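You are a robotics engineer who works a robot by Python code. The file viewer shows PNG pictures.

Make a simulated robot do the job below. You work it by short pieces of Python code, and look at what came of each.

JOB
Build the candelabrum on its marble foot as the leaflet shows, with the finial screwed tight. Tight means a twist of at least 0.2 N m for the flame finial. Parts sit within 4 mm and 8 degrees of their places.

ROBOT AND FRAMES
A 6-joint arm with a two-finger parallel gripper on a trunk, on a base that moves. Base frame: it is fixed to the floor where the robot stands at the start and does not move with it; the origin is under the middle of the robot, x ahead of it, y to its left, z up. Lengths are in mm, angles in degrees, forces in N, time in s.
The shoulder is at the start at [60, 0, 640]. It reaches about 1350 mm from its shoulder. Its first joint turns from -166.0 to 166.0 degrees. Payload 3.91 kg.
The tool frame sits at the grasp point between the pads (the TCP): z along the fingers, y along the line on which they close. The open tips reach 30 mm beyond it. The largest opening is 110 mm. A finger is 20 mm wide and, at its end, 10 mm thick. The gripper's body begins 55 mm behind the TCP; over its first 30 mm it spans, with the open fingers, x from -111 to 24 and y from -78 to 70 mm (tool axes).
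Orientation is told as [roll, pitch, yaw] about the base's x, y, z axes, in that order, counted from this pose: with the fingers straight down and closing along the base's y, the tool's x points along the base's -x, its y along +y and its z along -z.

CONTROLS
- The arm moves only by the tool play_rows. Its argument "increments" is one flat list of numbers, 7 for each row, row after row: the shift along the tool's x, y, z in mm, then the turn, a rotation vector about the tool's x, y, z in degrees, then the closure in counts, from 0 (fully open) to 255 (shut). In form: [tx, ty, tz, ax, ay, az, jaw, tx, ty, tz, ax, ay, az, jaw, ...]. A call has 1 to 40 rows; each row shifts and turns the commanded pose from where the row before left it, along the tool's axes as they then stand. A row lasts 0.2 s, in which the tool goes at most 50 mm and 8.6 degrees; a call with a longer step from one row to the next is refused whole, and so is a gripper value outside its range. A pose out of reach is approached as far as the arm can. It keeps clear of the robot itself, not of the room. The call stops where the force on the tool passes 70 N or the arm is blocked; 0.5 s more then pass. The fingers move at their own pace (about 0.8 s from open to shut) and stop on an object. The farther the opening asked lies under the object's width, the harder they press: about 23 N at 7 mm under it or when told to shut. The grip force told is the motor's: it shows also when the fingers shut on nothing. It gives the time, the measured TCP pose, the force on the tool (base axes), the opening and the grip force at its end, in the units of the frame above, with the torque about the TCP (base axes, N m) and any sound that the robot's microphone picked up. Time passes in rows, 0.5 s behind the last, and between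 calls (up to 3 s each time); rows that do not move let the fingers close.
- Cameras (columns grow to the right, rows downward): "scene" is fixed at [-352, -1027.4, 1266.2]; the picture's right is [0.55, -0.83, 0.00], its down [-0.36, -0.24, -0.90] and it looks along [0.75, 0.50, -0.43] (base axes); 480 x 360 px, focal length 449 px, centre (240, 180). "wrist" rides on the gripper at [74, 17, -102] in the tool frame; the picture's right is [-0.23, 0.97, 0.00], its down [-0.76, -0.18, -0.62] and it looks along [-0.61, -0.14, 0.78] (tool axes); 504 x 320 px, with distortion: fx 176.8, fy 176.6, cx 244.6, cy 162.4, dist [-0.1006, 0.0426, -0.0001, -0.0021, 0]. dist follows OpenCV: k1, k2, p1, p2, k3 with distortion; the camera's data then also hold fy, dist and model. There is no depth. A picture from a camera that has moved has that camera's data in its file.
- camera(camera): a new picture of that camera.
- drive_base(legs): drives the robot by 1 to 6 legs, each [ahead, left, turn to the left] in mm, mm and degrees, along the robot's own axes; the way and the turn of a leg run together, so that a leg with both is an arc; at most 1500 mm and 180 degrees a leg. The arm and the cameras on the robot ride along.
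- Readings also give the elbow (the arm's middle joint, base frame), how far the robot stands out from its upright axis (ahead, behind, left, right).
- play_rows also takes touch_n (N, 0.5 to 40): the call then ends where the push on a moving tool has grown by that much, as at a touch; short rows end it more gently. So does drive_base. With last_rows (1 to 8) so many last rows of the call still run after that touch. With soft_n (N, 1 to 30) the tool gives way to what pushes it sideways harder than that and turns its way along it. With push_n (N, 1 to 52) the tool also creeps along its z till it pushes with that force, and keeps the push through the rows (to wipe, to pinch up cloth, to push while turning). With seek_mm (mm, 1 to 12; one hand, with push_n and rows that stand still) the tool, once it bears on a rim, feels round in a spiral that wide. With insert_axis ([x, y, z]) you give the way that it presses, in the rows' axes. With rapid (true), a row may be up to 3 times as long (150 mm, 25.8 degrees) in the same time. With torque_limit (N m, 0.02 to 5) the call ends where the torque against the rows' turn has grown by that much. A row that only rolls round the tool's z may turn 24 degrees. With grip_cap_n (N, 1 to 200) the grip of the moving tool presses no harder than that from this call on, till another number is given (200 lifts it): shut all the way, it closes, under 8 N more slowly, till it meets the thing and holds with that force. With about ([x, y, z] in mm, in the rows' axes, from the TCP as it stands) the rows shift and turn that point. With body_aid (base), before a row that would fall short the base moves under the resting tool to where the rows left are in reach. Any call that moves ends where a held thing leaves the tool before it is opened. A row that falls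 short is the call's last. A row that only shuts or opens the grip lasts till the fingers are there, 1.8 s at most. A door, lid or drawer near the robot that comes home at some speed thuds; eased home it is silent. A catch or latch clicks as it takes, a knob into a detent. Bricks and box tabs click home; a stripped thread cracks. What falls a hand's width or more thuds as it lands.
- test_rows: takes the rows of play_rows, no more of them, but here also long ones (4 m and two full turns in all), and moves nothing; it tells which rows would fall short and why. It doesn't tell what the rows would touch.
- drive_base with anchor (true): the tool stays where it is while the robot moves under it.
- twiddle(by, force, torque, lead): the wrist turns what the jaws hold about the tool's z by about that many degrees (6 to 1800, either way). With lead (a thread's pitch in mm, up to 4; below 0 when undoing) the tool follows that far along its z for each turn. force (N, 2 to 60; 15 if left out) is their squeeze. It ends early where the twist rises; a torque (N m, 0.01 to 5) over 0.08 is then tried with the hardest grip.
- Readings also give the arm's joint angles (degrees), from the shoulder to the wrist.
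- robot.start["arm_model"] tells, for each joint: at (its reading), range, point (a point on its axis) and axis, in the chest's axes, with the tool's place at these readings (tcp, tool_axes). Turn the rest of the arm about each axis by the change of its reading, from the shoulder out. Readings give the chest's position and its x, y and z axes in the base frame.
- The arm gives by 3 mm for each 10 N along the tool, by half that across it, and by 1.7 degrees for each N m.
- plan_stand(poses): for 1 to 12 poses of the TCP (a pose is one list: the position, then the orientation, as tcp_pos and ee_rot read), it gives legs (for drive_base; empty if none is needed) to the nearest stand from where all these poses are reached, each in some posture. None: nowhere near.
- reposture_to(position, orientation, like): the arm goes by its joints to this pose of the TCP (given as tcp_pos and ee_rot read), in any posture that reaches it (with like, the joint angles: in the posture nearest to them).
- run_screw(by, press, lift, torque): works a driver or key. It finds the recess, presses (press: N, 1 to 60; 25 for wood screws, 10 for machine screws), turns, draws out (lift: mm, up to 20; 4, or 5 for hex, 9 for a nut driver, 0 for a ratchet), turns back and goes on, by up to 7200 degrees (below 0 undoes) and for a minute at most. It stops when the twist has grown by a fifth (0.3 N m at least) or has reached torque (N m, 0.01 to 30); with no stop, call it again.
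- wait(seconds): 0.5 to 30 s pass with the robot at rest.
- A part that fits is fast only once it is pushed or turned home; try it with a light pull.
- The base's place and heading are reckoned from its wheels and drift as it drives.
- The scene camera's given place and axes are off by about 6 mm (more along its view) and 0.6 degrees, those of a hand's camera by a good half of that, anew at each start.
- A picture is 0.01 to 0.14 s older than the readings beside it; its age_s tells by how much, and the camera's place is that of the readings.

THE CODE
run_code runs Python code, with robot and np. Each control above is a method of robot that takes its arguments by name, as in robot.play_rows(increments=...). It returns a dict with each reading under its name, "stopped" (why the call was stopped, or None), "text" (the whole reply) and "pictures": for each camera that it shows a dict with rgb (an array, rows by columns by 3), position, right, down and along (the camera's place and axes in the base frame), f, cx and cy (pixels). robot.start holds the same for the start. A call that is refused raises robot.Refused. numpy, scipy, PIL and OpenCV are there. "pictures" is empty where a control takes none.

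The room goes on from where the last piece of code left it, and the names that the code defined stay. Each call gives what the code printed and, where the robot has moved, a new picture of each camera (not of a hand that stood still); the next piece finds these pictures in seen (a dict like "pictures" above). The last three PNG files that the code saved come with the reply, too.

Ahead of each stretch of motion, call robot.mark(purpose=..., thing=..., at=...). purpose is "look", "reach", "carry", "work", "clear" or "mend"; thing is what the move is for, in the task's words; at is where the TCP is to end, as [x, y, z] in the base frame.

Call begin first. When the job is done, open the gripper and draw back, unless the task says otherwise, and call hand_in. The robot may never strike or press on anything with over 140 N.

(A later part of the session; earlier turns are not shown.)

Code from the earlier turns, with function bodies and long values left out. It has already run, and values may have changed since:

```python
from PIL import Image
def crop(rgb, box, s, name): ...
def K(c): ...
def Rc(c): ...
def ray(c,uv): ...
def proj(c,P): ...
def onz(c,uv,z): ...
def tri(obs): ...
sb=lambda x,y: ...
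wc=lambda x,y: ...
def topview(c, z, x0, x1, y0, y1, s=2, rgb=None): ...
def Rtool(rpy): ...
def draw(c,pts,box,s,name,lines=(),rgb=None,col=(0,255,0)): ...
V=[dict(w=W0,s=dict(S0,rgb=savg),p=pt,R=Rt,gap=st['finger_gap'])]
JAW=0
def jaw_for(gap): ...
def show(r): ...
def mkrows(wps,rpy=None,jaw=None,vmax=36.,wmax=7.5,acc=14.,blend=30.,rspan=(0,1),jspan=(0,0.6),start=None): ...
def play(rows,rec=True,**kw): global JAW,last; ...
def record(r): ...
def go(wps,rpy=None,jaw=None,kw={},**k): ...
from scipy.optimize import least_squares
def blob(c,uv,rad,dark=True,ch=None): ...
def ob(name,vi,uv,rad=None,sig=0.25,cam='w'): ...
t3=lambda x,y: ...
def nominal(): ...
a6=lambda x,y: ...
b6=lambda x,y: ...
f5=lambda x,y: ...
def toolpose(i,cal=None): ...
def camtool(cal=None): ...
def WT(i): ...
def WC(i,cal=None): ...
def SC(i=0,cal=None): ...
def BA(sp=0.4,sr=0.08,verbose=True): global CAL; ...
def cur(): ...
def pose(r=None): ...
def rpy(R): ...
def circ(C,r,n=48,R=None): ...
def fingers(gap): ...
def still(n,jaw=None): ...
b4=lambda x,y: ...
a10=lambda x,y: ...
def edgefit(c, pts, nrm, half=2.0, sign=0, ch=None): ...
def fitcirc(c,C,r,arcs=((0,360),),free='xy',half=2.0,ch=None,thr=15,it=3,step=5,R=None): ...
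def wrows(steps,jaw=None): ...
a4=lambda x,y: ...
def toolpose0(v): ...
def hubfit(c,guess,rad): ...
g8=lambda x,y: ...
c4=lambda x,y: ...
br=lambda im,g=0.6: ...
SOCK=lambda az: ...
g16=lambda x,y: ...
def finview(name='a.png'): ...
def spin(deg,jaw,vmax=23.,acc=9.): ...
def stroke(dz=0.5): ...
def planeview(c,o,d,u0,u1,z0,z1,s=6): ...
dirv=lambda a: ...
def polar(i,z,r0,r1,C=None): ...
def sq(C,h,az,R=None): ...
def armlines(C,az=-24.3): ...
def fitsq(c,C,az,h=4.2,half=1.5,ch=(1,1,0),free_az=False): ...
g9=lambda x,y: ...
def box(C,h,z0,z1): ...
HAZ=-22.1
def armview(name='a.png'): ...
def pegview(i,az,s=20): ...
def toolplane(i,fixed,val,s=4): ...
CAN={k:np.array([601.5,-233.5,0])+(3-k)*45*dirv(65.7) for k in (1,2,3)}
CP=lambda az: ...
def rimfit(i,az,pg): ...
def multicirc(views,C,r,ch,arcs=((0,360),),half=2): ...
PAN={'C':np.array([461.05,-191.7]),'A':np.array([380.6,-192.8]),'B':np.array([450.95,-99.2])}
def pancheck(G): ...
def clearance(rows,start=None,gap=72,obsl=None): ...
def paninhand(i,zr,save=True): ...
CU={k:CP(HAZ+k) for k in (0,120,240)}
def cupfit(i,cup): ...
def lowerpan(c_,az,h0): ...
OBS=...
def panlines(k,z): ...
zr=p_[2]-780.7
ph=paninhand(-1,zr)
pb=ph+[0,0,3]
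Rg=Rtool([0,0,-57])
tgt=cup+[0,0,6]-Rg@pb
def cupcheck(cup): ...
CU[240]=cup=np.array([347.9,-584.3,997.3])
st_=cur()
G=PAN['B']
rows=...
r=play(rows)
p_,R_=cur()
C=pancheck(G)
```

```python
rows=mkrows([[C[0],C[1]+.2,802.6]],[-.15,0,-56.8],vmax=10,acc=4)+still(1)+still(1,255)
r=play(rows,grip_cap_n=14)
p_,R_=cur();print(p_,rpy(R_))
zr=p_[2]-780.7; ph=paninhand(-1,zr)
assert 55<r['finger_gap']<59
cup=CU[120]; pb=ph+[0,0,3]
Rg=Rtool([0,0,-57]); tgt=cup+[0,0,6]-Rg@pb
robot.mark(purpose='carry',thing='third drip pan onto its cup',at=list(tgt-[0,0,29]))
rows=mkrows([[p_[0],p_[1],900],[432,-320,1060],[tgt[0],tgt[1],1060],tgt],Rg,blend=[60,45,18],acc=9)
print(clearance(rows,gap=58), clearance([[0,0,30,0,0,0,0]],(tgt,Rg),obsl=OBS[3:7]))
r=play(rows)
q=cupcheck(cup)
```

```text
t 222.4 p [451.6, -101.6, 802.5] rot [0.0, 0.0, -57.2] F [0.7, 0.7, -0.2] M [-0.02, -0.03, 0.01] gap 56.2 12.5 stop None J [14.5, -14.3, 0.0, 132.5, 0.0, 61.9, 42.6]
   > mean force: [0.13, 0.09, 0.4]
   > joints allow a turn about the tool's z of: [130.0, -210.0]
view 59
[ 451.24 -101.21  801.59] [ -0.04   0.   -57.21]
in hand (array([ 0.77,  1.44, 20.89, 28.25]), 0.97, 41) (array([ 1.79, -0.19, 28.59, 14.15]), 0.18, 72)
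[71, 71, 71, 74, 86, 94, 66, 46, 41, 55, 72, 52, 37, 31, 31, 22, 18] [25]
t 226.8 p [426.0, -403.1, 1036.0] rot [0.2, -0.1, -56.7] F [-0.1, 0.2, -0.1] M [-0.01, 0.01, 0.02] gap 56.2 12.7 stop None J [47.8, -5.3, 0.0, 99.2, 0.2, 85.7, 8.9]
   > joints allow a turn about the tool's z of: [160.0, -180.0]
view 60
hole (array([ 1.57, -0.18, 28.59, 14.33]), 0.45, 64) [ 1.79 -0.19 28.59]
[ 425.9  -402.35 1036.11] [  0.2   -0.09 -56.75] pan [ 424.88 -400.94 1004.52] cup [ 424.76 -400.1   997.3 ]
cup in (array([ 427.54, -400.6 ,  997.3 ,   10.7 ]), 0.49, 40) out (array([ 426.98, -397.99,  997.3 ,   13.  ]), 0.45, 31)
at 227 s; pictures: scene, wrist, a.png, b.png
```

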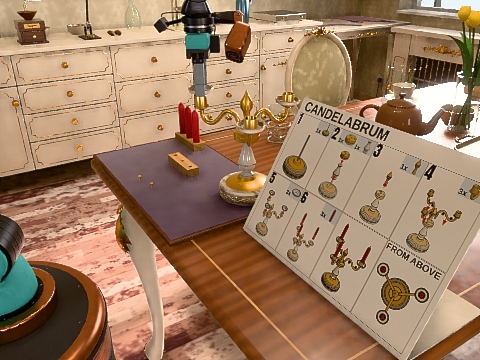

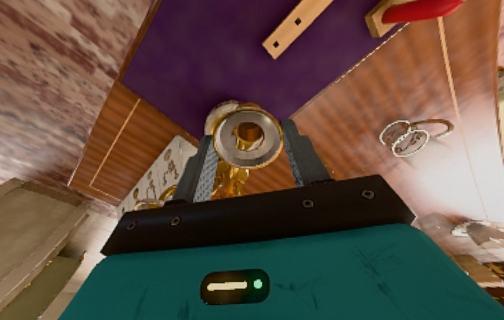

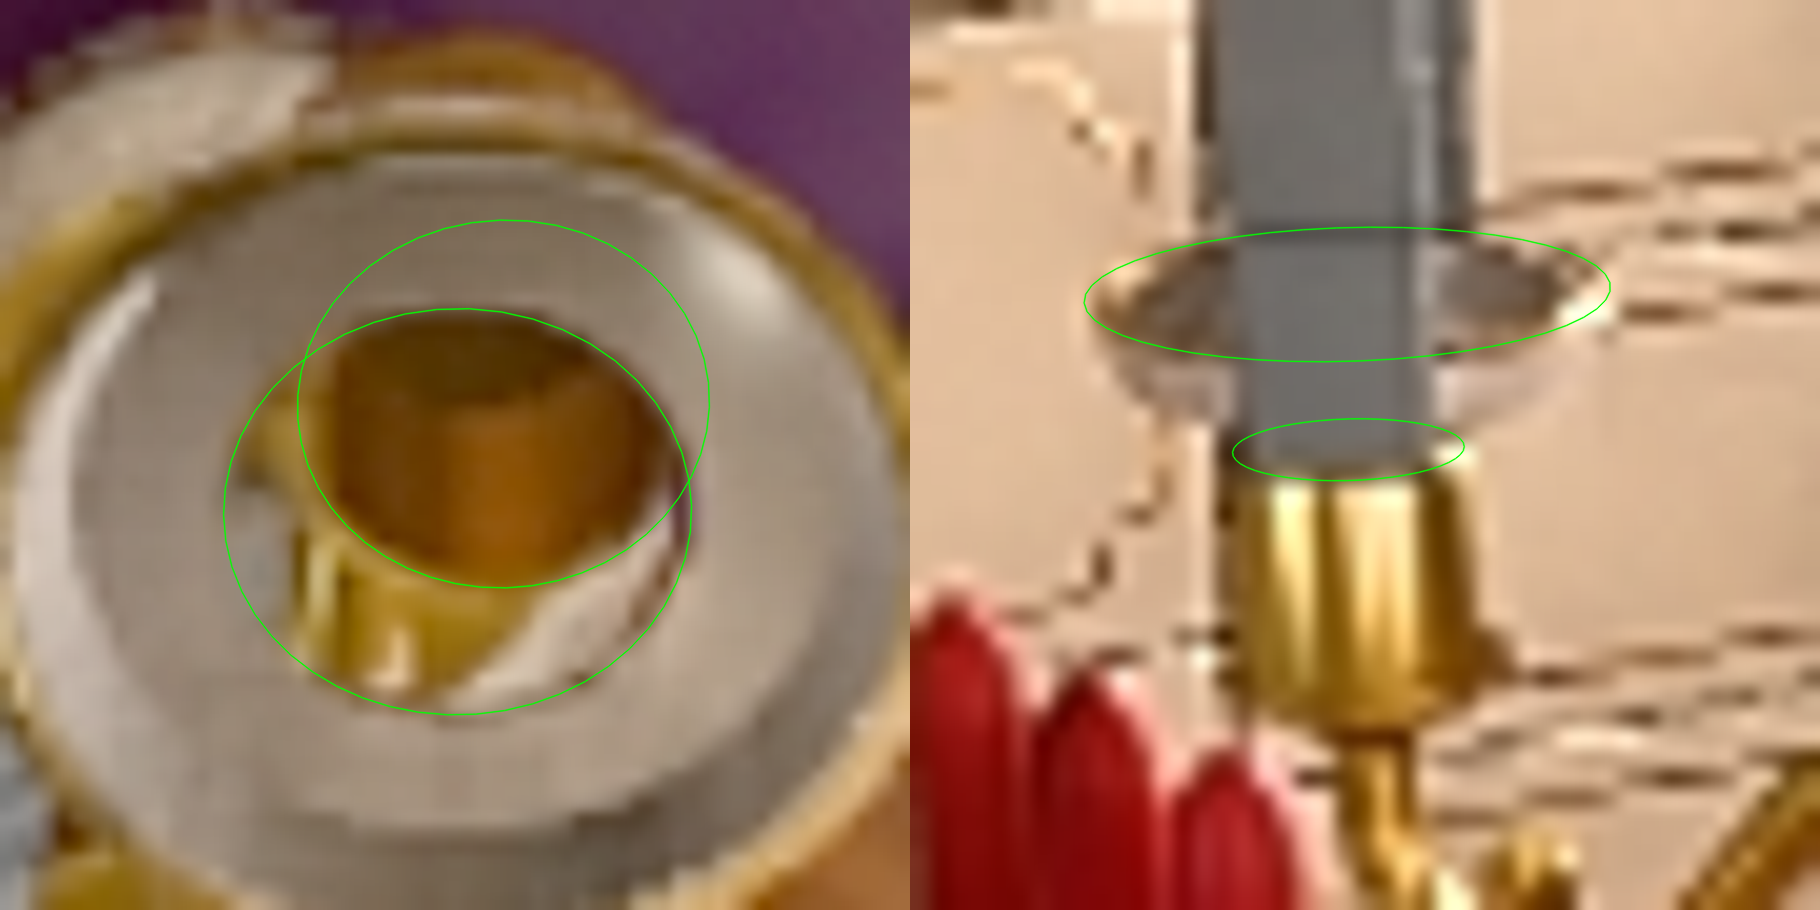

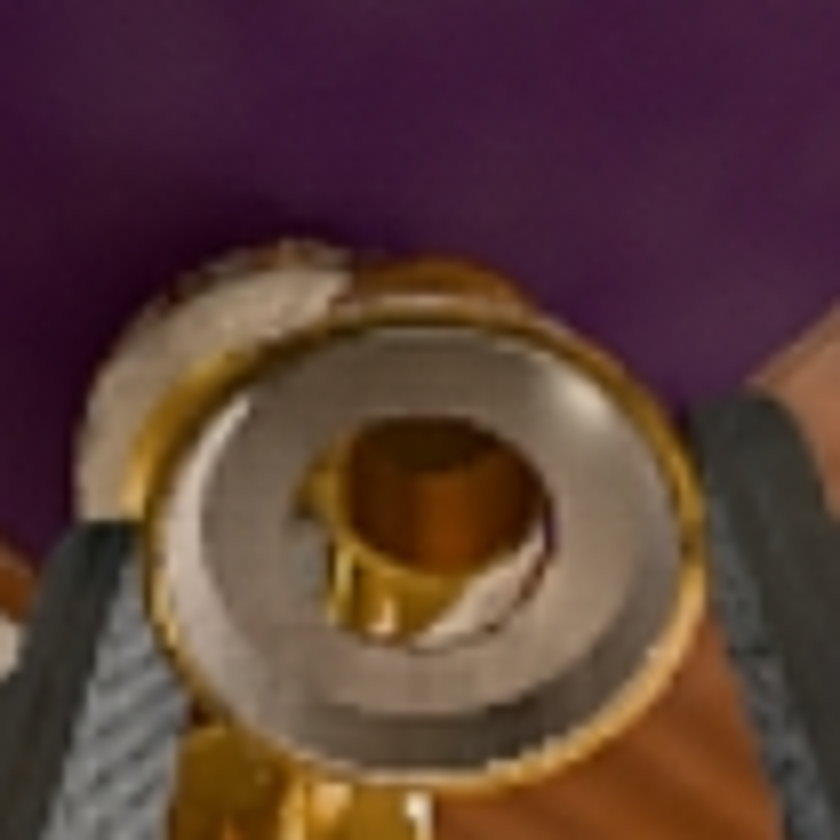

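```python
r=play(wrows([[1.05,1.1,-2],[1.05,1.1,-2]]))
CU[120]=cup=np.array([427.0,-398.6,997.3])
q=cupcheck(cup)
p_,R_=cur()
draw(WC(-1),[],(215,95,280,160),14,'b.png',[circ(np.r_[q[:2],997.3],13),circ(np.r_[q[:2],997.3],10.7),circ(np.r_[q[:2],973]-.55*dirv(98),17)],rgb=br(V[-1]['w']['rgb'],.7));
```

```text
t 227.6 p [428.6, -399.2, 1030.8] rot [0.2, -0.1, -56.7] F [-0.1, -0.4, 0.0] M [0.01, -0.01, 0.04] gap 56.2 13.1 stop None J [47.5, -5.3, 0.0, 99.8, 0.2, 85.3, 9.2]
   > joints allow a turn about the tool's z of: [160.0, -180.0]
view 61
hole (array([ 1.12, -0.12, 28.59, 14.11]), 0.56, 65) [ 1.79 -0.19 28.59]
[ 428.11 -398.79 1030.99] [  0.19  -0.13 -56.75] pan [ 427.09 -397.39  999.4 ] cup [ 427.  -398.6  997.3]
cup in (array([ 427.4, -399.4,  997.3,   10.7]), 0.41, 42) out (array([ 425.84, -397.45,  997.3 ,   13.  ]), 0.77, 33)
at 228 s; pictures: scene, wrist, a.png, b.png
```

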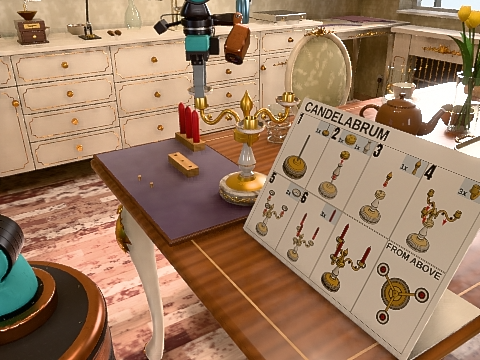

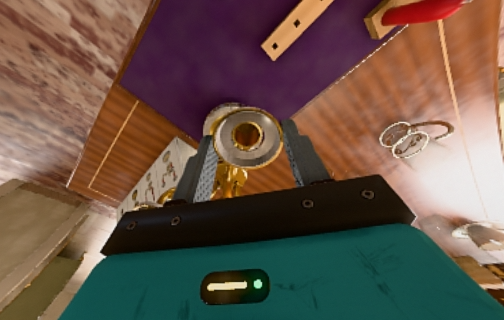

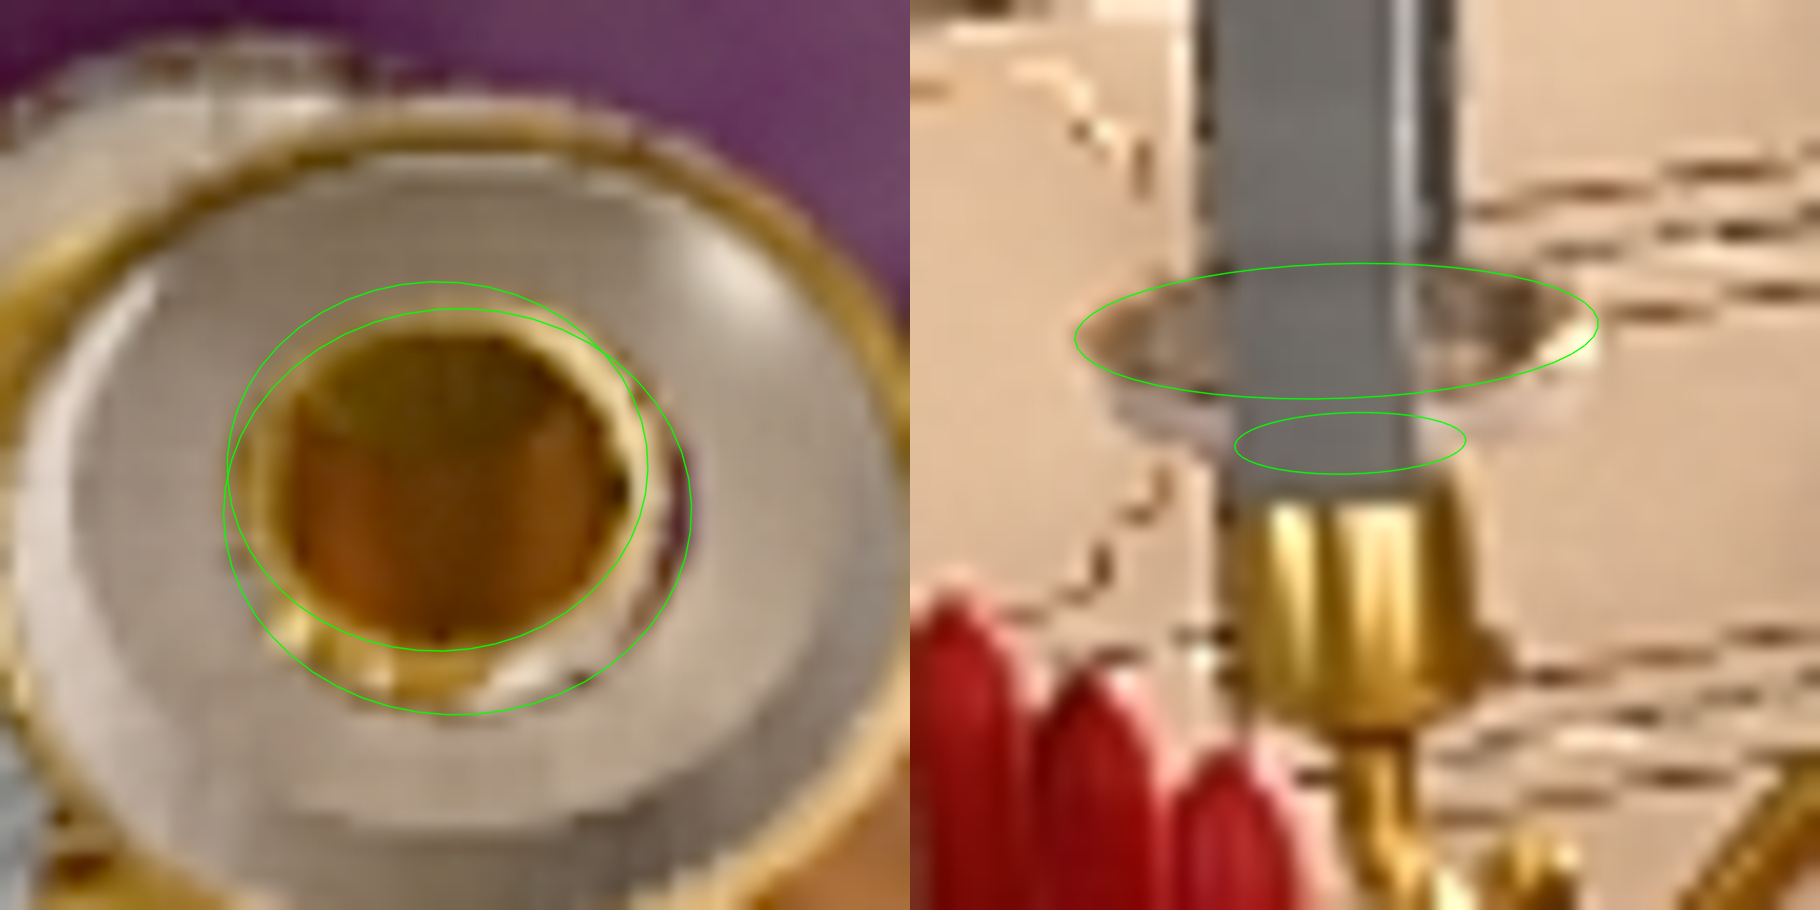

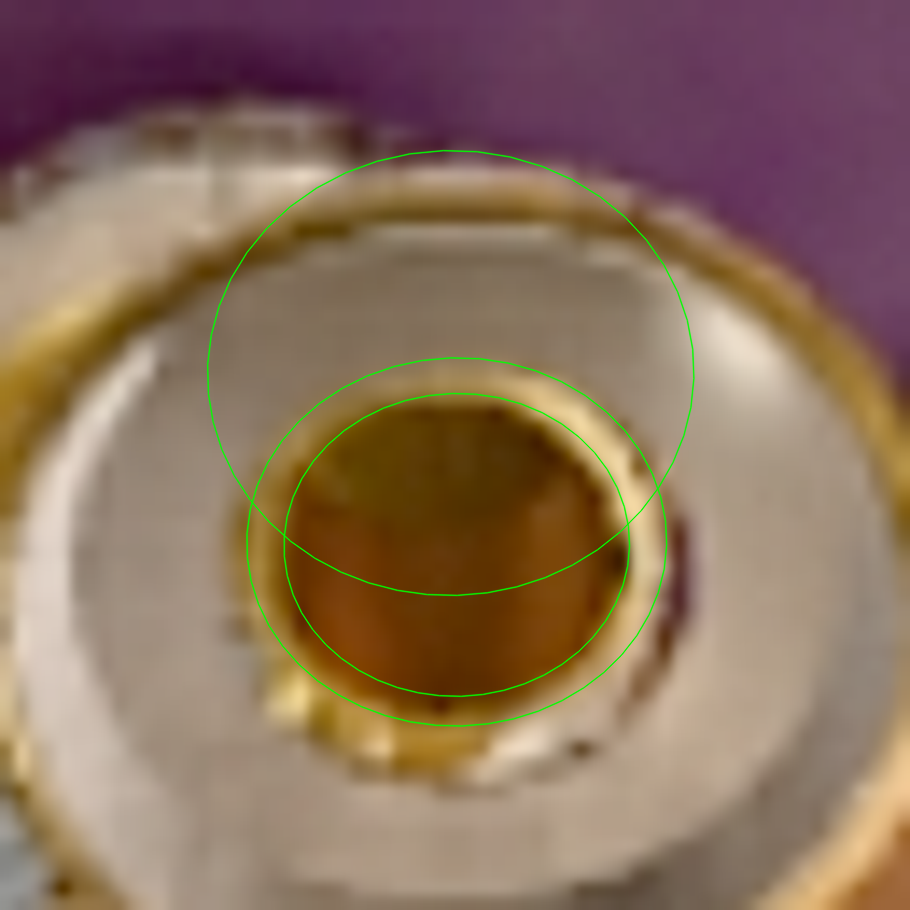

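```python
CU[120]=cup=np.array([427.0,-398.6,997.3])
lowerpan([0,-.5],HAZ+120,3.3)
```

```text
t 231.6 p [429.4, -400.0, 1004.4] rot [0.2, -0.1, -56.7] F [-0.7, -0.4, -0.3] M [-0.06, -0.01, 0.03] gap 56.2 12.9 stop stopped in row 17: the force on the tool changed by as much as was asked; the commanded pose now lies on the row's line, as far along as the tool got J [47.4, -5.2, 0.0, 102.4, 0.2, 82.5, 9.2]
   > joints allow a turn about the tool's z of: [160.0, -180.0]
   > stopped in row 17: the force on the tool changed by as much as was asked; the commanded pose now lies on the row's line, as far along as the tool got
view 62
[ 429.57 -400.06 1004.51] [  0.19  -0.08 -56.77] pan bottom [ 428.54 -398.64  972.92]
at 232 s; pictures: scene, wrist, a.png
```

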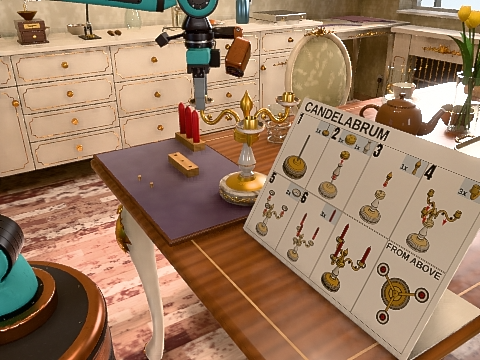

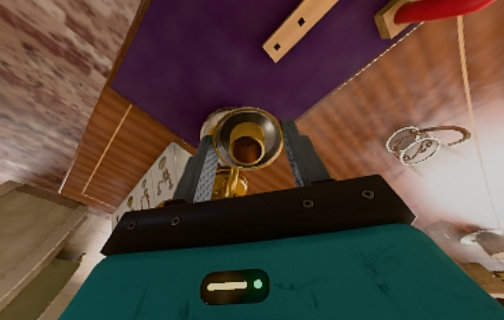

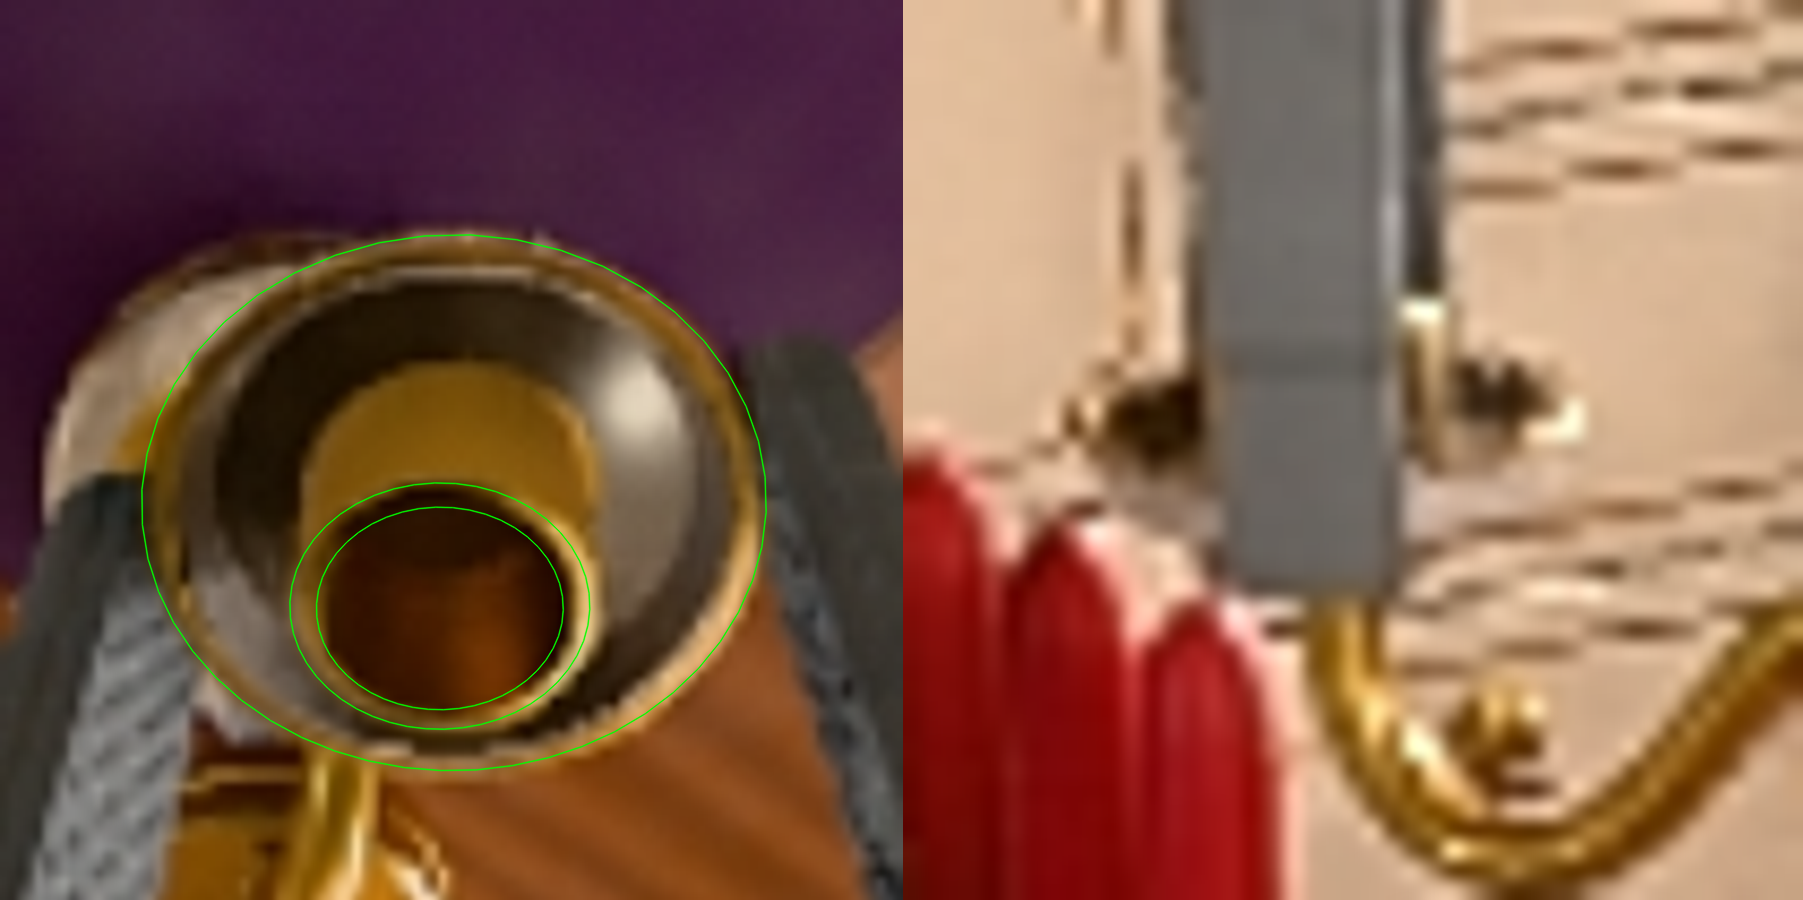

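```python
CU[120]=np.array([427.3,-398.3,997.3])
robot.mark(purpose='clear',thing='third drip pan',at=[429,-400,1045])
st_=cur()
play(still(1,jaw_for(72)),rec=False)
G=CAN[3]
robot.mark(purpose='reach',thing='first candle',at=[G[0],G[1],868])
rows=mkrows([[st_[0][0],st_[0][1],1068],[G[0],G[1],1020],[G[0],G[1],915]],[0,0,-80],jaw=jaw_for(40),jspan=(.4,1),rspan=(.15,.85),blend=[28,60],start=st_,acc=9)
print(clearance(rows,st_,obsl=OBS[:2]+OBS[3:]))
r=play(rows)
p_,R_=cur();print(p_,rpy(R_))
def cylfit(c,A,B,rad=9.8,ts=(0.05,.95),free='xy',half=3,sides=(1,-1)):
    # A,B: the ends of the axis; fits shifts from the two outlines
    A=np.array(A,float);B=np.array(B,float); T=np.linspace(*ts,30)
    def sil(A,B,rad):
        P=A+T[:,None]*(B-A); ax=(B-A)/np.linalg.norm(B-A); out=[]
        v=c['position']-P; v-=np.outer(v@ax,ax); D=np.linalg.norm(v,axis=1)[:,None]; v/=D; w=np.cross(ax,v)
        for sg in sides: out.append(P+rad*(rad/D*v+sg*np.sqrt(1-(rad/D)**2)*w))
        return np.vstack(out),np.vstack([P]*len(sides)),w[0]
    x=np.array([0,0,rad]);w=sil(A,B,rad)[2]
    for _ in range(3):
        S,P,_w=sil(A+x[0]*w,B+x[1]*w,x[2]); q=proj(c,S); tg=proj(c,S+0.01*(B-A))-q; n=np.c_[tg[:,1],-tg[:,0]]; n/=np.linalg.norm(n,axis=1)[:,None]
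        n*=np.sign(((q-proj(c,P))*n).sum(1))[:,None]
        e,s=edgefit(c,q,n,half,ch=(0,1,.5)); ok=s>8
        so=least_squares(lambda y:((proj(c,sil(A+y[0]*w,B+y[1]*w,y[2])[0])-e)*n).sum(1)[ok],x,loss='soft_l1',f_scale=.3);x=so.x
    return A+x[0]*w,B+x[1]*w,round(x[2],2),round(float(np.std(so.fun)),2),int(ok.sum())
def candlecheck(G):
    f=cylfit(WC(-1),[G[0],G[1],790],[G[0],G[1],876]);print(f)
    yw=rpy(cur()[1])[2]-13
    b=fitcirc(WC(-1),f[0],9.8,((yw+100,yw+260),),'xy',ch=(0,1,.5),half=3);print('foot',b)
    C=b[0][:2]
    L=[circ([C[0],C[1],z],r_) for z,r_ in ((790,9.8),(878,9.8),(890,1.5),(897,.5))]
    a=draw(WC(-1),[],(195,60,315,180),7.5,None,L,rgb=br(V[-1]['w']['rgb'],.7)); b=draw(SC(-1),[],(160,85,220,145),15,None,L)
    Image.fromarray(np.hstack([a,b])).save('a.png'); return C
C=candlecheck(G)
for k in (1,2,3): print(k,CAN[k],[cylfit(WC(i),CAN[k]+[0,0,790],CAN[k]+[0,0,876],ts=(.1,.7 if k==3 else .95)) for i in (30,38)])
```

```text
t 232.2 p [429.3, -399.5, 1004.4] rot [0.2, -0.1, -56.7] F [-0.8, -0.1, 0.6] M [0.02, -0.03, -0.03] gap 72.3 0.0 stop None J [47.4, -5.2, 0.0, 102.5, 0.2, 82.5, 9.3]
   > mean force: [0.24, -0.26, 0.01]
   > joints allow a turn about the tool's z of: [160.0, -180.0]
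[16, 17, 27, 33, 25, 37, 63, 94, 109, 92, 63, 36, 22, 19, 19]
t 235.7 p [599.5, -233.2, 915.5] rot [0.0, 0.1, -79.7] F [0.2, 0.5, -0.1] M [0.0, 0.01, -0.02] gap 39.2 0.0 stop None J [23.4, 0.1, 0.0, 106.3, 0.0, 73.4, 56.4]
   > joints allow a turn about the tool's z of: [110.0, -230.0]
view 63
[ 600.31 -233.06  915.52] [ -0.04   0.11 -79.77]
(array([ 601.18, -233.5 ,  790.  ]), array([ 602.37, -233.5 ,  876.  ]), np.float64(9.75), 0.67, 59)
foot (array([ 602. , -233.2,  790. ,    9.8]), 0.32, 32)
1 [ 638.54 -151.47    0.  ] [(array([ 638.84, -151.93,  790.  ]), array([ 638.36, -151.2 ,  876.  ]), np.float64(10.04), 0.58, 47), (array([ 638.75, -151.88,  790.  ]), array([ 638.54, -151.49,  876.  ]), np.float64(10.04), 0.28, 60)]
2 [ 620.02 -192.49    0.  ] [(array([ 620.19, -192.81,  790.  ]), array([ 620.11, -192.66,  876.  ]), np.float64(10.06), 0.49, 60), (array([ 620.13, -192.81,  790.  ]), array([ 620.03, -192.51,  876.  ]), np.float64(10.05), 0.39, 59)]
3 [ 601.5 -233.5    0. ] [(array([ 601.66, -233.96,  790.  ]), array([ 601.59, -233.74,  876.  ]), np.float64(10.01), 0.4, 59), (array([ 601.54, -233.76,  790.  ]), array([ 601.5 , -233.52,  876.  ]), np.float64(9.96), 0.38, 60)]
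at 236 s; pictures: scene, wrist, a.png
```

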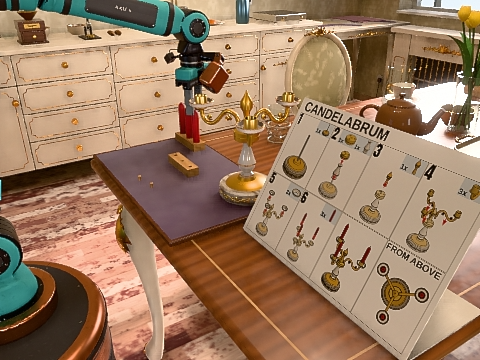

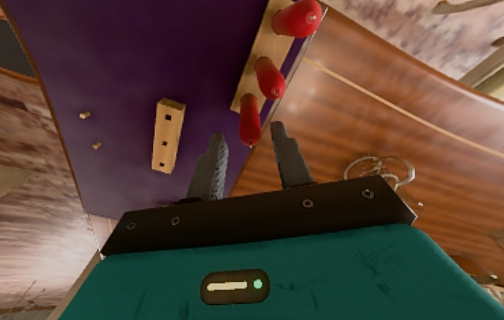

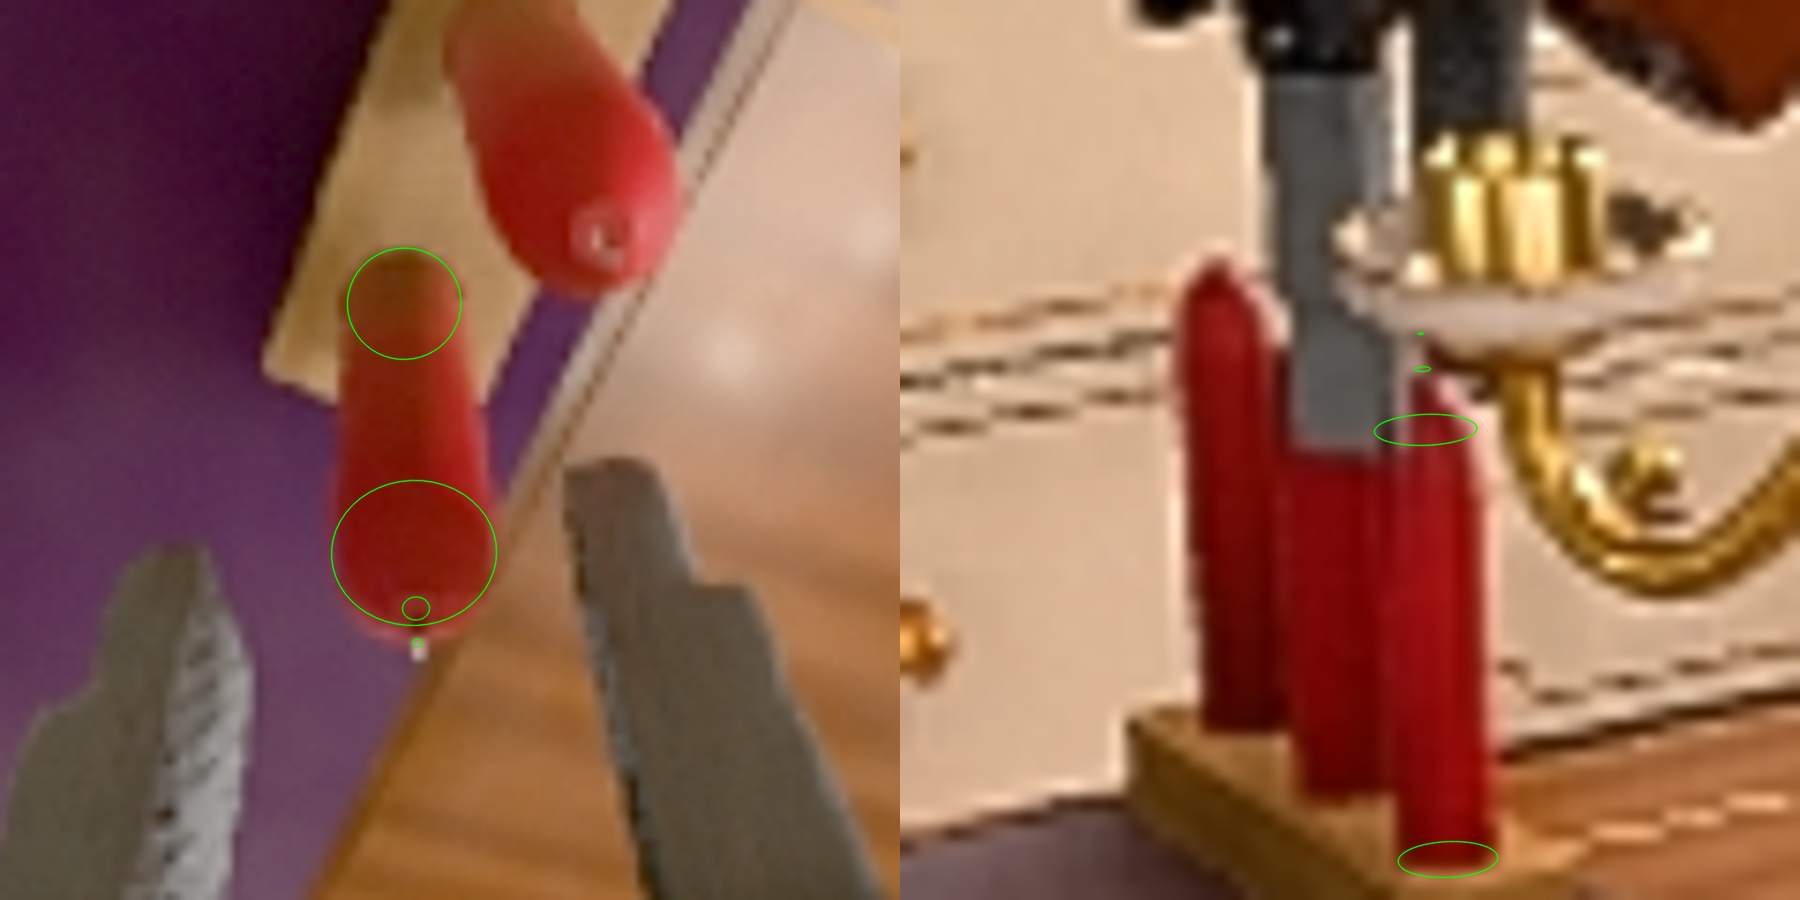

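```python
p,R=cur(); print(p, rpy(R), JAW, len(V))
from PIL import Image
w=robot.camera(camera='wrist')['pictures']['wrist']['rgb']; s=robot.camera(camera='scene')['pictures']['scene']['rgb']
Image.fromarray(np.asarray(w,dtype=np.uint8)).resize((1512,960),Image.BICUBIC).save('w.png')
Image.fromarray(np.asarray(s,dtype=np.uint8)).resize((1440,1080),Image.BICUBIC).save('s.png')
```

```text
[ 600.31 -233.06  915.52] [ -0.04   0.11 -79.77] 162 64
at 236 s; pictures: w.png, s.png
```

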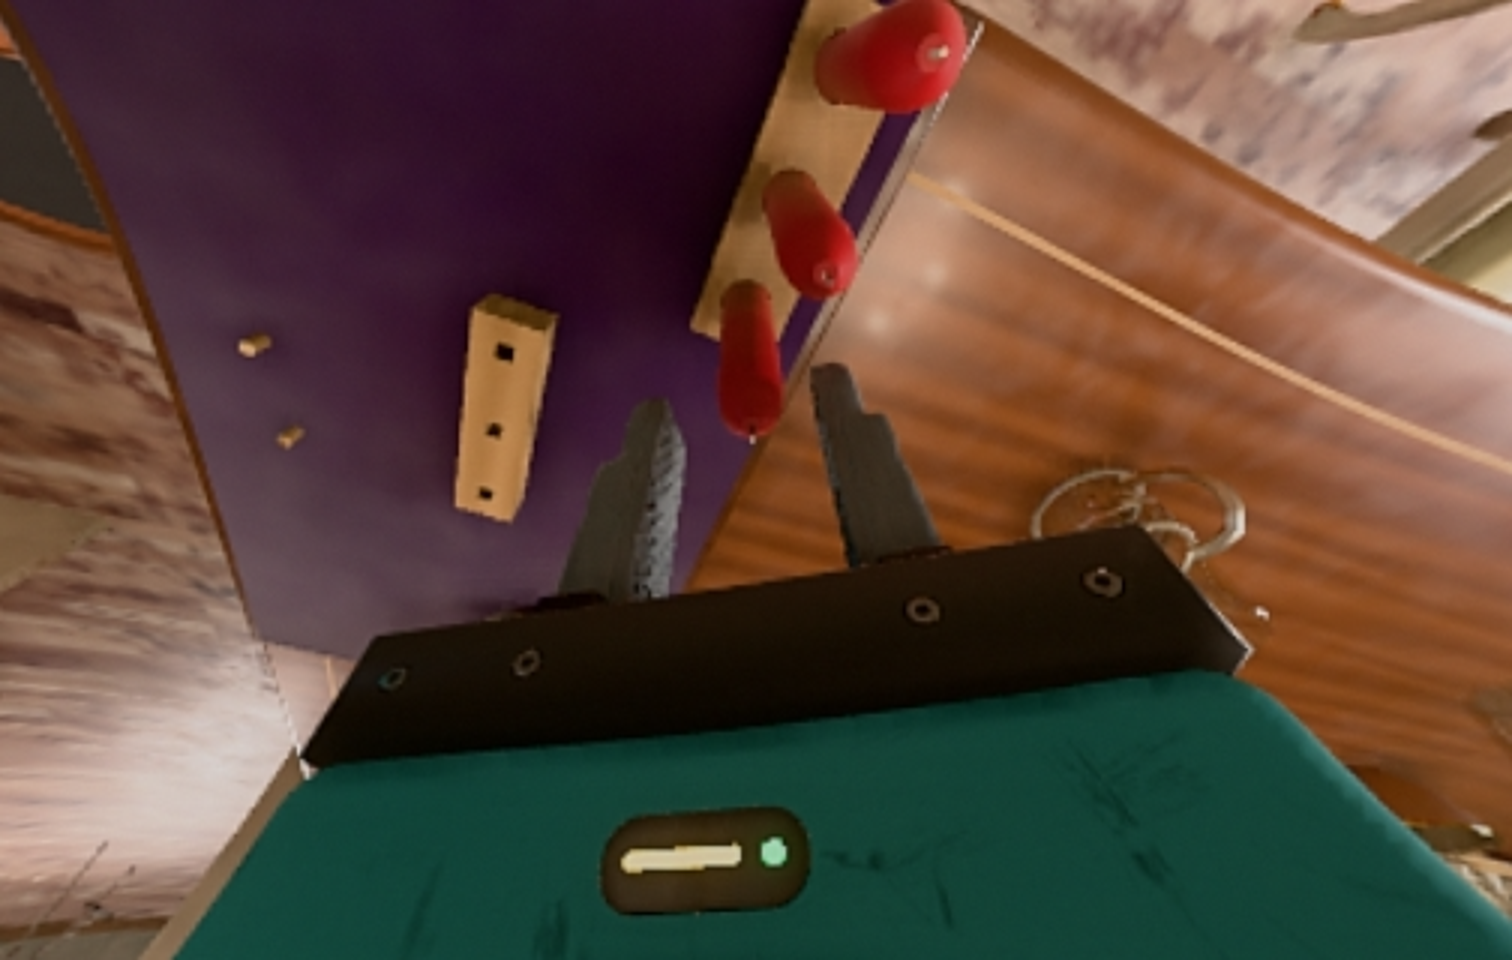

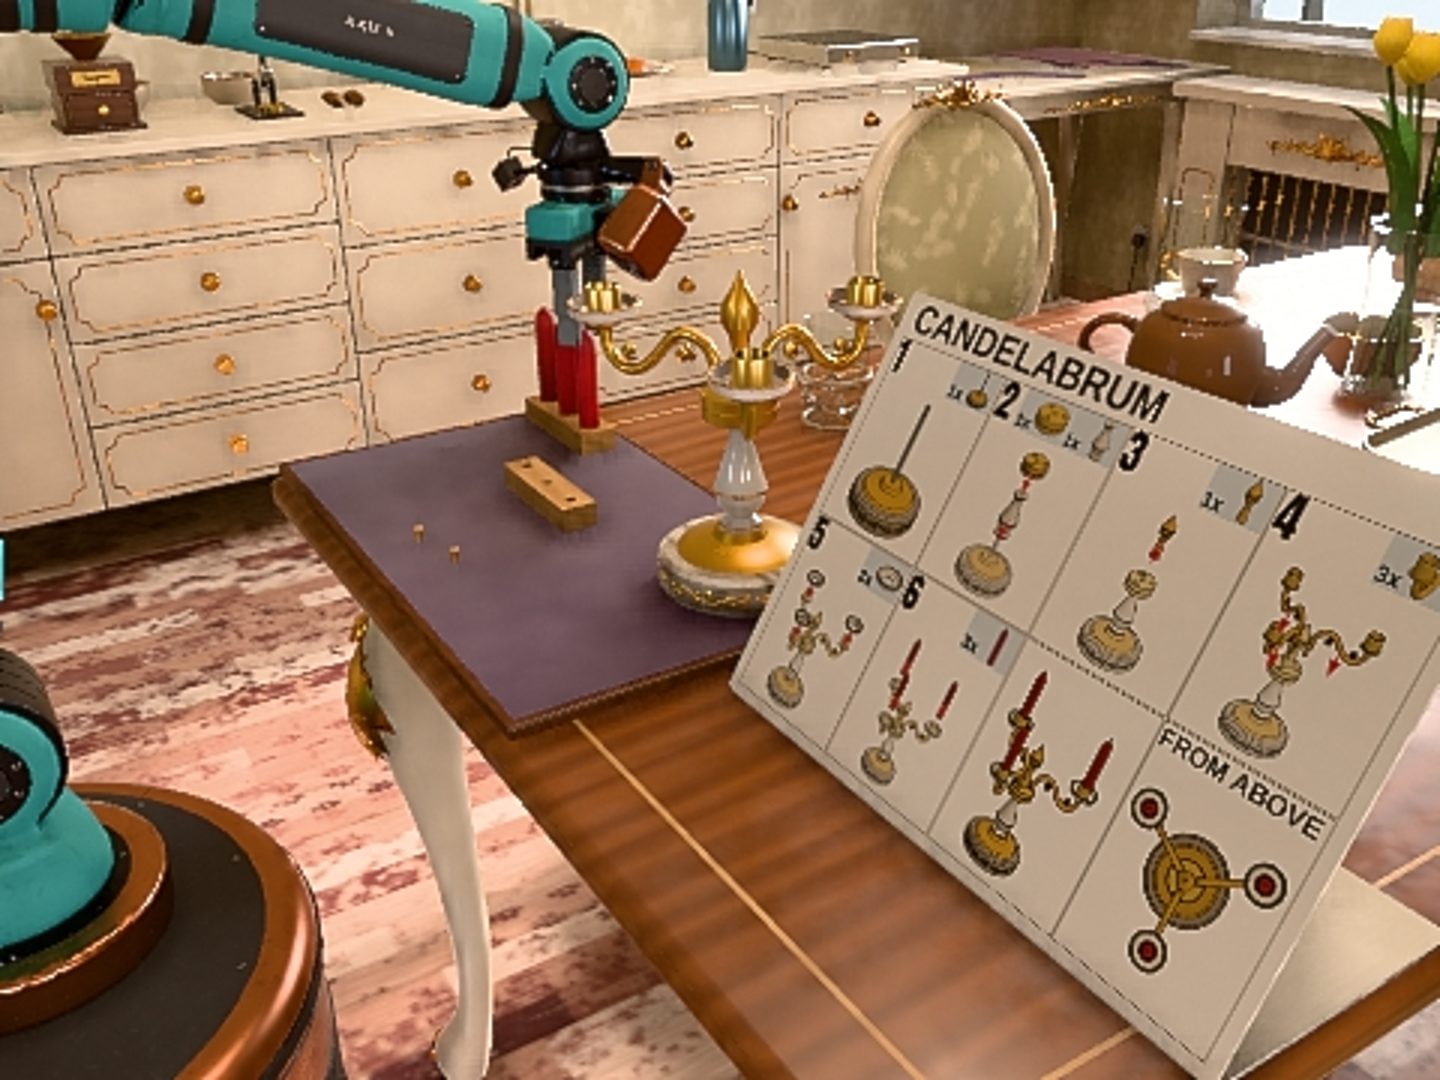

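```python
robot.mark(purpose='reach',thing='first candle',at=[601.8,-233.7,868])
rows=mkrows([[601.8,-233.7,868]],[0,0,-80],vmax=16,acc=8,start=cur())
print(clearance(rows,start=cur(),gap=40,obsl=[o for i,o in enumerate(OBS) if i!=2]))
play(rows+still(1)+still(1,255),grip_cap_n=20)
print(cur()[0],rpy(cur()[1]))
C=candlecheck(C)
```

```text
[16, 17, 17, 17, 17]
t 238.2 p [602.6, -235.0, 866.6] rot [-0.1, 0.0, -80.1] F [-0.1, -0.7, 1.5] M [0.04, -0.04, -0.03] gap 19.6 18.2 stop None J [23.5, 1.5, 0.0, 110.0, 0.0, 68.4, 56.8]
   > mean force: [-0.11, -0.21, 0.27]
   > joints allow a turn about the tool's z of: [110.0, -230.0]
view 64
[ 602.21 -235.02  866.96] [ -0.07  -0.02 -80.22]
(array([ 601.24, -233.18,  790.  ]), array([ 602.44, -233.21,  876.  ]), np.float64(9.68), 0.85, 45)
foot (array([ 602.51, -233.96,  790.  ,    9.8 ]), 0.54, 29)
at 238 s; pictures: scene, wrist, a.png
```

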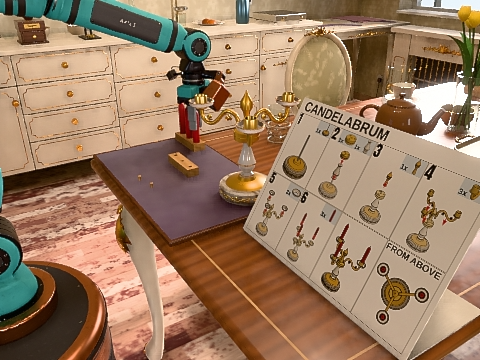

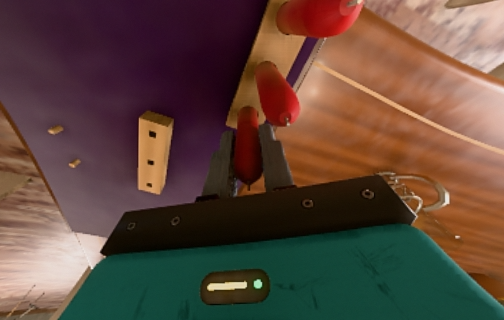

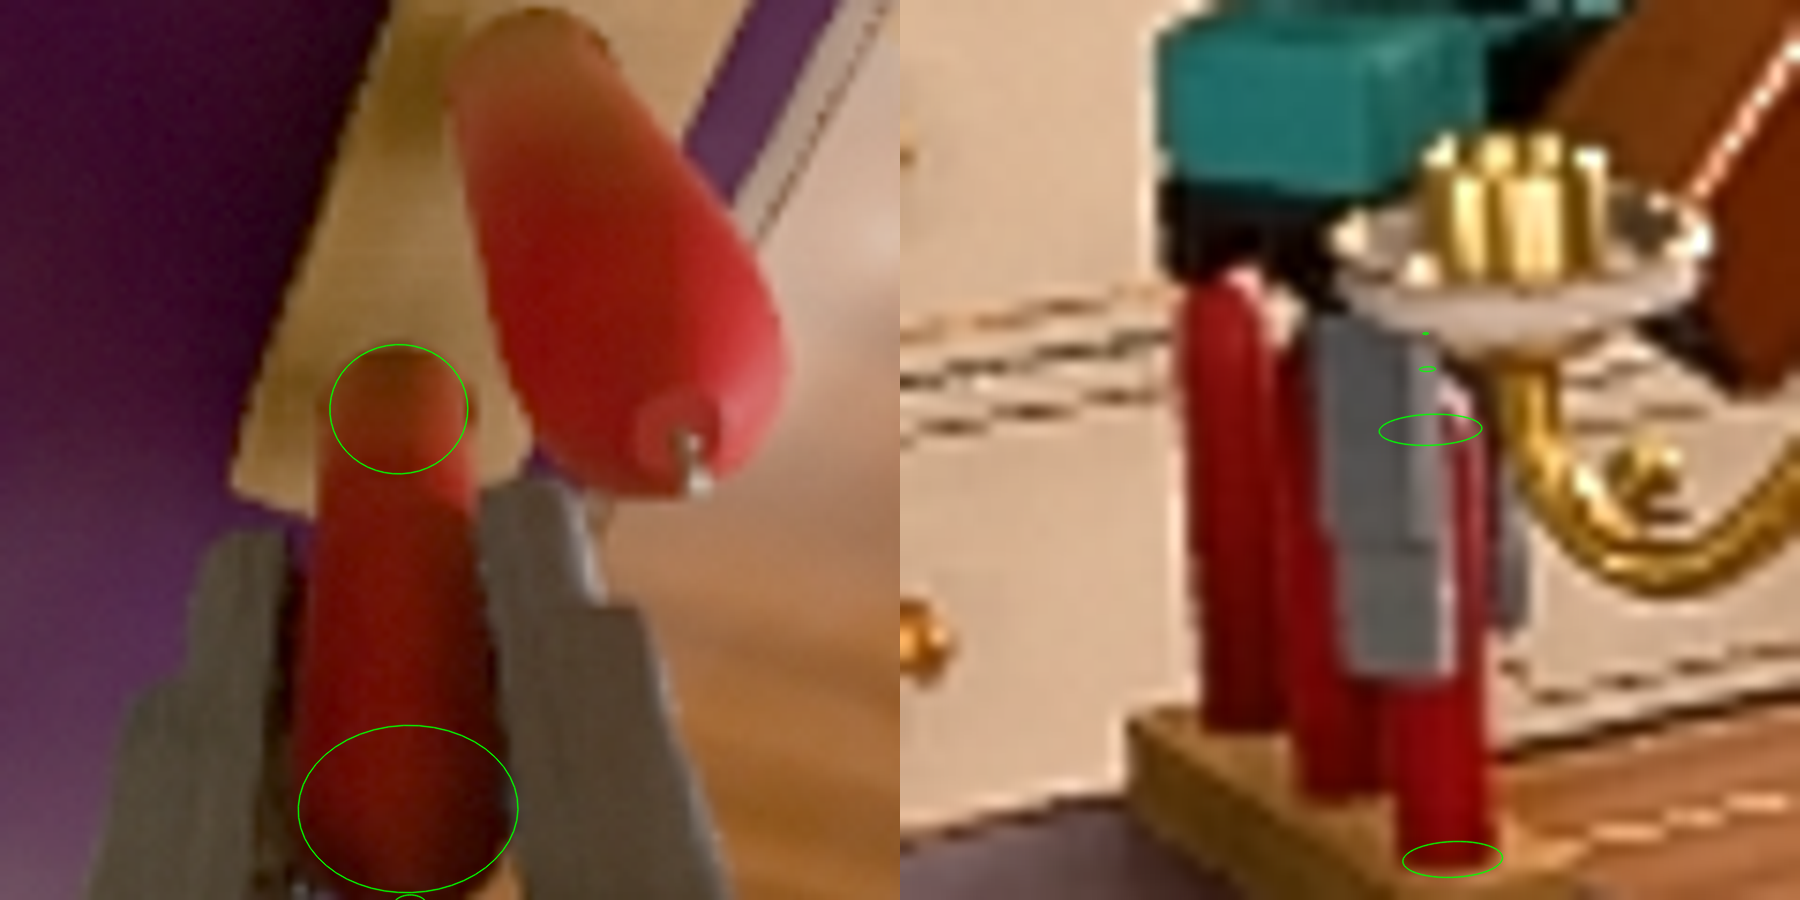

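```python
p,R=cur(); GP={3:p.copy()}
cu=CU[0]; print(cu)
robot.mark(purpose='carry',thing='first candle',at=[float(cu[0]),float(cu[1]),1071])
rows=mkrows([[p[0],p[1],960],[575,-400,1125],[cu[0],cu[1],1128],[cu[0],cu[1],1105]],[0,0,-80],blend=[50,70,20],acc=10,start=cur())
print(len(rows),clearance(rows,start=cur(),gap=20,obsl=[o for i,o in enumerate(OBS) if i!=2]))
t=robot.test_rows(increments=[float(x) for r in rows for x in r]); print(t['text'])
```

```text
[ 548.  -559.2  997.3]
18 [19, 19, 19, 32, 63, 97, 113, 118, 125, 137, 140, 137, 120, 105, 97, 93, 79, 74]
every row is in reach
at 238 s; pictures: scene, wrist
```

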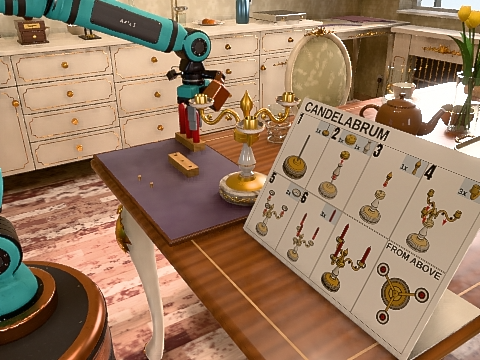

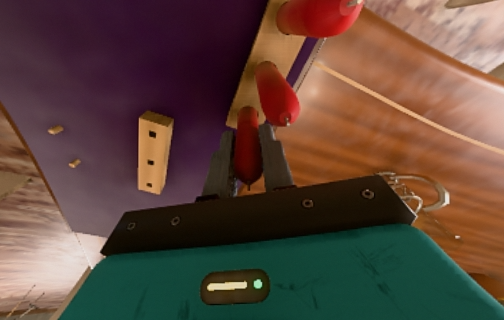

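```python
play(rows+still(1))
p,R=cur(); print(p,rpy(R))
def candleview(cup,tb=(0,0,96),sbox=None):
    p,R=cur(); B=p+R@np.array(tb)
    L=[circ(B,10),circ(cup,10.7),circ(cup,13)]
    a=draw(WC(-1),[],(215,75,285,145),12,None,L,rgb=br(V[-1]['w']['rgb'],.7))
    q=proj(SC(-1),np.array([cup]))[0]; x0,y0=int(q[0]-20),int(q[1]-25)
    b=draw(SC(-1),[],(x0,y0,x0+40,y0+40),21,None,L)
    a2=draw(WC(-1),[],(215,75,285,145),12,None,[],rgb=br(V[-1]['w']['rgb'],.7)); b2=draw(SC(-1),[],(x0,y0,x0+40,y0+40),21,None,[])
    Image.fromarray(np.hstack([a,b])).save('a.png');Image.fromarray(np.hstack([a2,b2])).save('b.png'); print('bottom',B)
candleview(CU[0])
```

```text
t 242.2 p [549.8, -557.8, 1106.9] rot [-0.2, -0.1, -80.1] F [0.5, -0.3, -0.9] M [-0.03, -0.02, -0.02] gap 19.6 18.0 stop None J [48.8, 15.0, 0.0, 67.8, -0.1, 97.0, 31.4]
   > joints allow a turn about the tool's z of: [140.0, -200.0]
view 65
[ 548.99 -557.43 1106.3 ] [ -0.16  -0.07 -80.21]
Traceback (most recent call last):
  File "code88", line 12, in <module>
    candleview(CU[0])
    ~~~~~~~~~~^^^^^^^
  File "code88", line 8, in candleview
    q=proj(SC(-1),np.array([cup]))[0]; x0,y0=int(q[0]-20),int(q[1]-25)
                                                 ~^^^
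IndexError: invalid index to scalar variable.
at 242 s; pictures: scene, wrist
```

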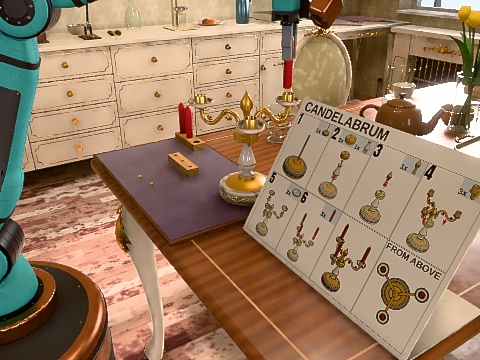

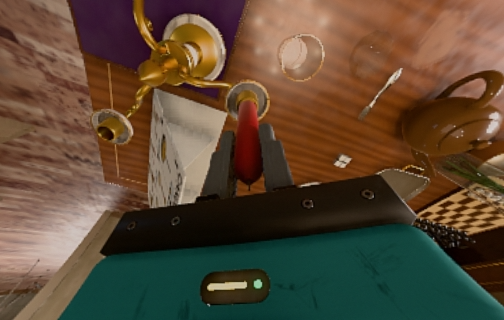

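```python
def candleview(cup,tb=(0,0,96),B=None):
    p,R=cur(); B=p+R@np.array(tb) if B is None else np.array(B)
    L=[circ(B,10),circ(cup,10.7),circ(cup,13)]
    box=(222,72,272,122)
    a=draw(WC(-1),[],box,16,None,L,rgb=br(V[-1]['w']['rgb'],.7))
    q=np.ravel(proj(SC(-1),np.array(cup))); x0,y0=int(q[0]-20),int(q[1]-25)
    b=draw(SC(-1),[],(x0,y0,x0+40,y0+40),20,None,L)
    a2=draw(WC(-1),[],box,16,None,[],rgb=br(V[-1]['w']['rgb'],.7)); b2=draw(SC(-1),[],(x0,y0,x0+40,y0+40),20,None,[])
    Image.fromarray(np.hstack([a,b])).save('a.png');Image.fromarray(np.hstack([a2,b2])).save('b.png'); print('bottom',B)
candleview(CU[0],(0.8,0,96))
```

```text
bottom [ 548.6 -556.8 1010.3]
at 242 s; pictures: a.png, b.png
```

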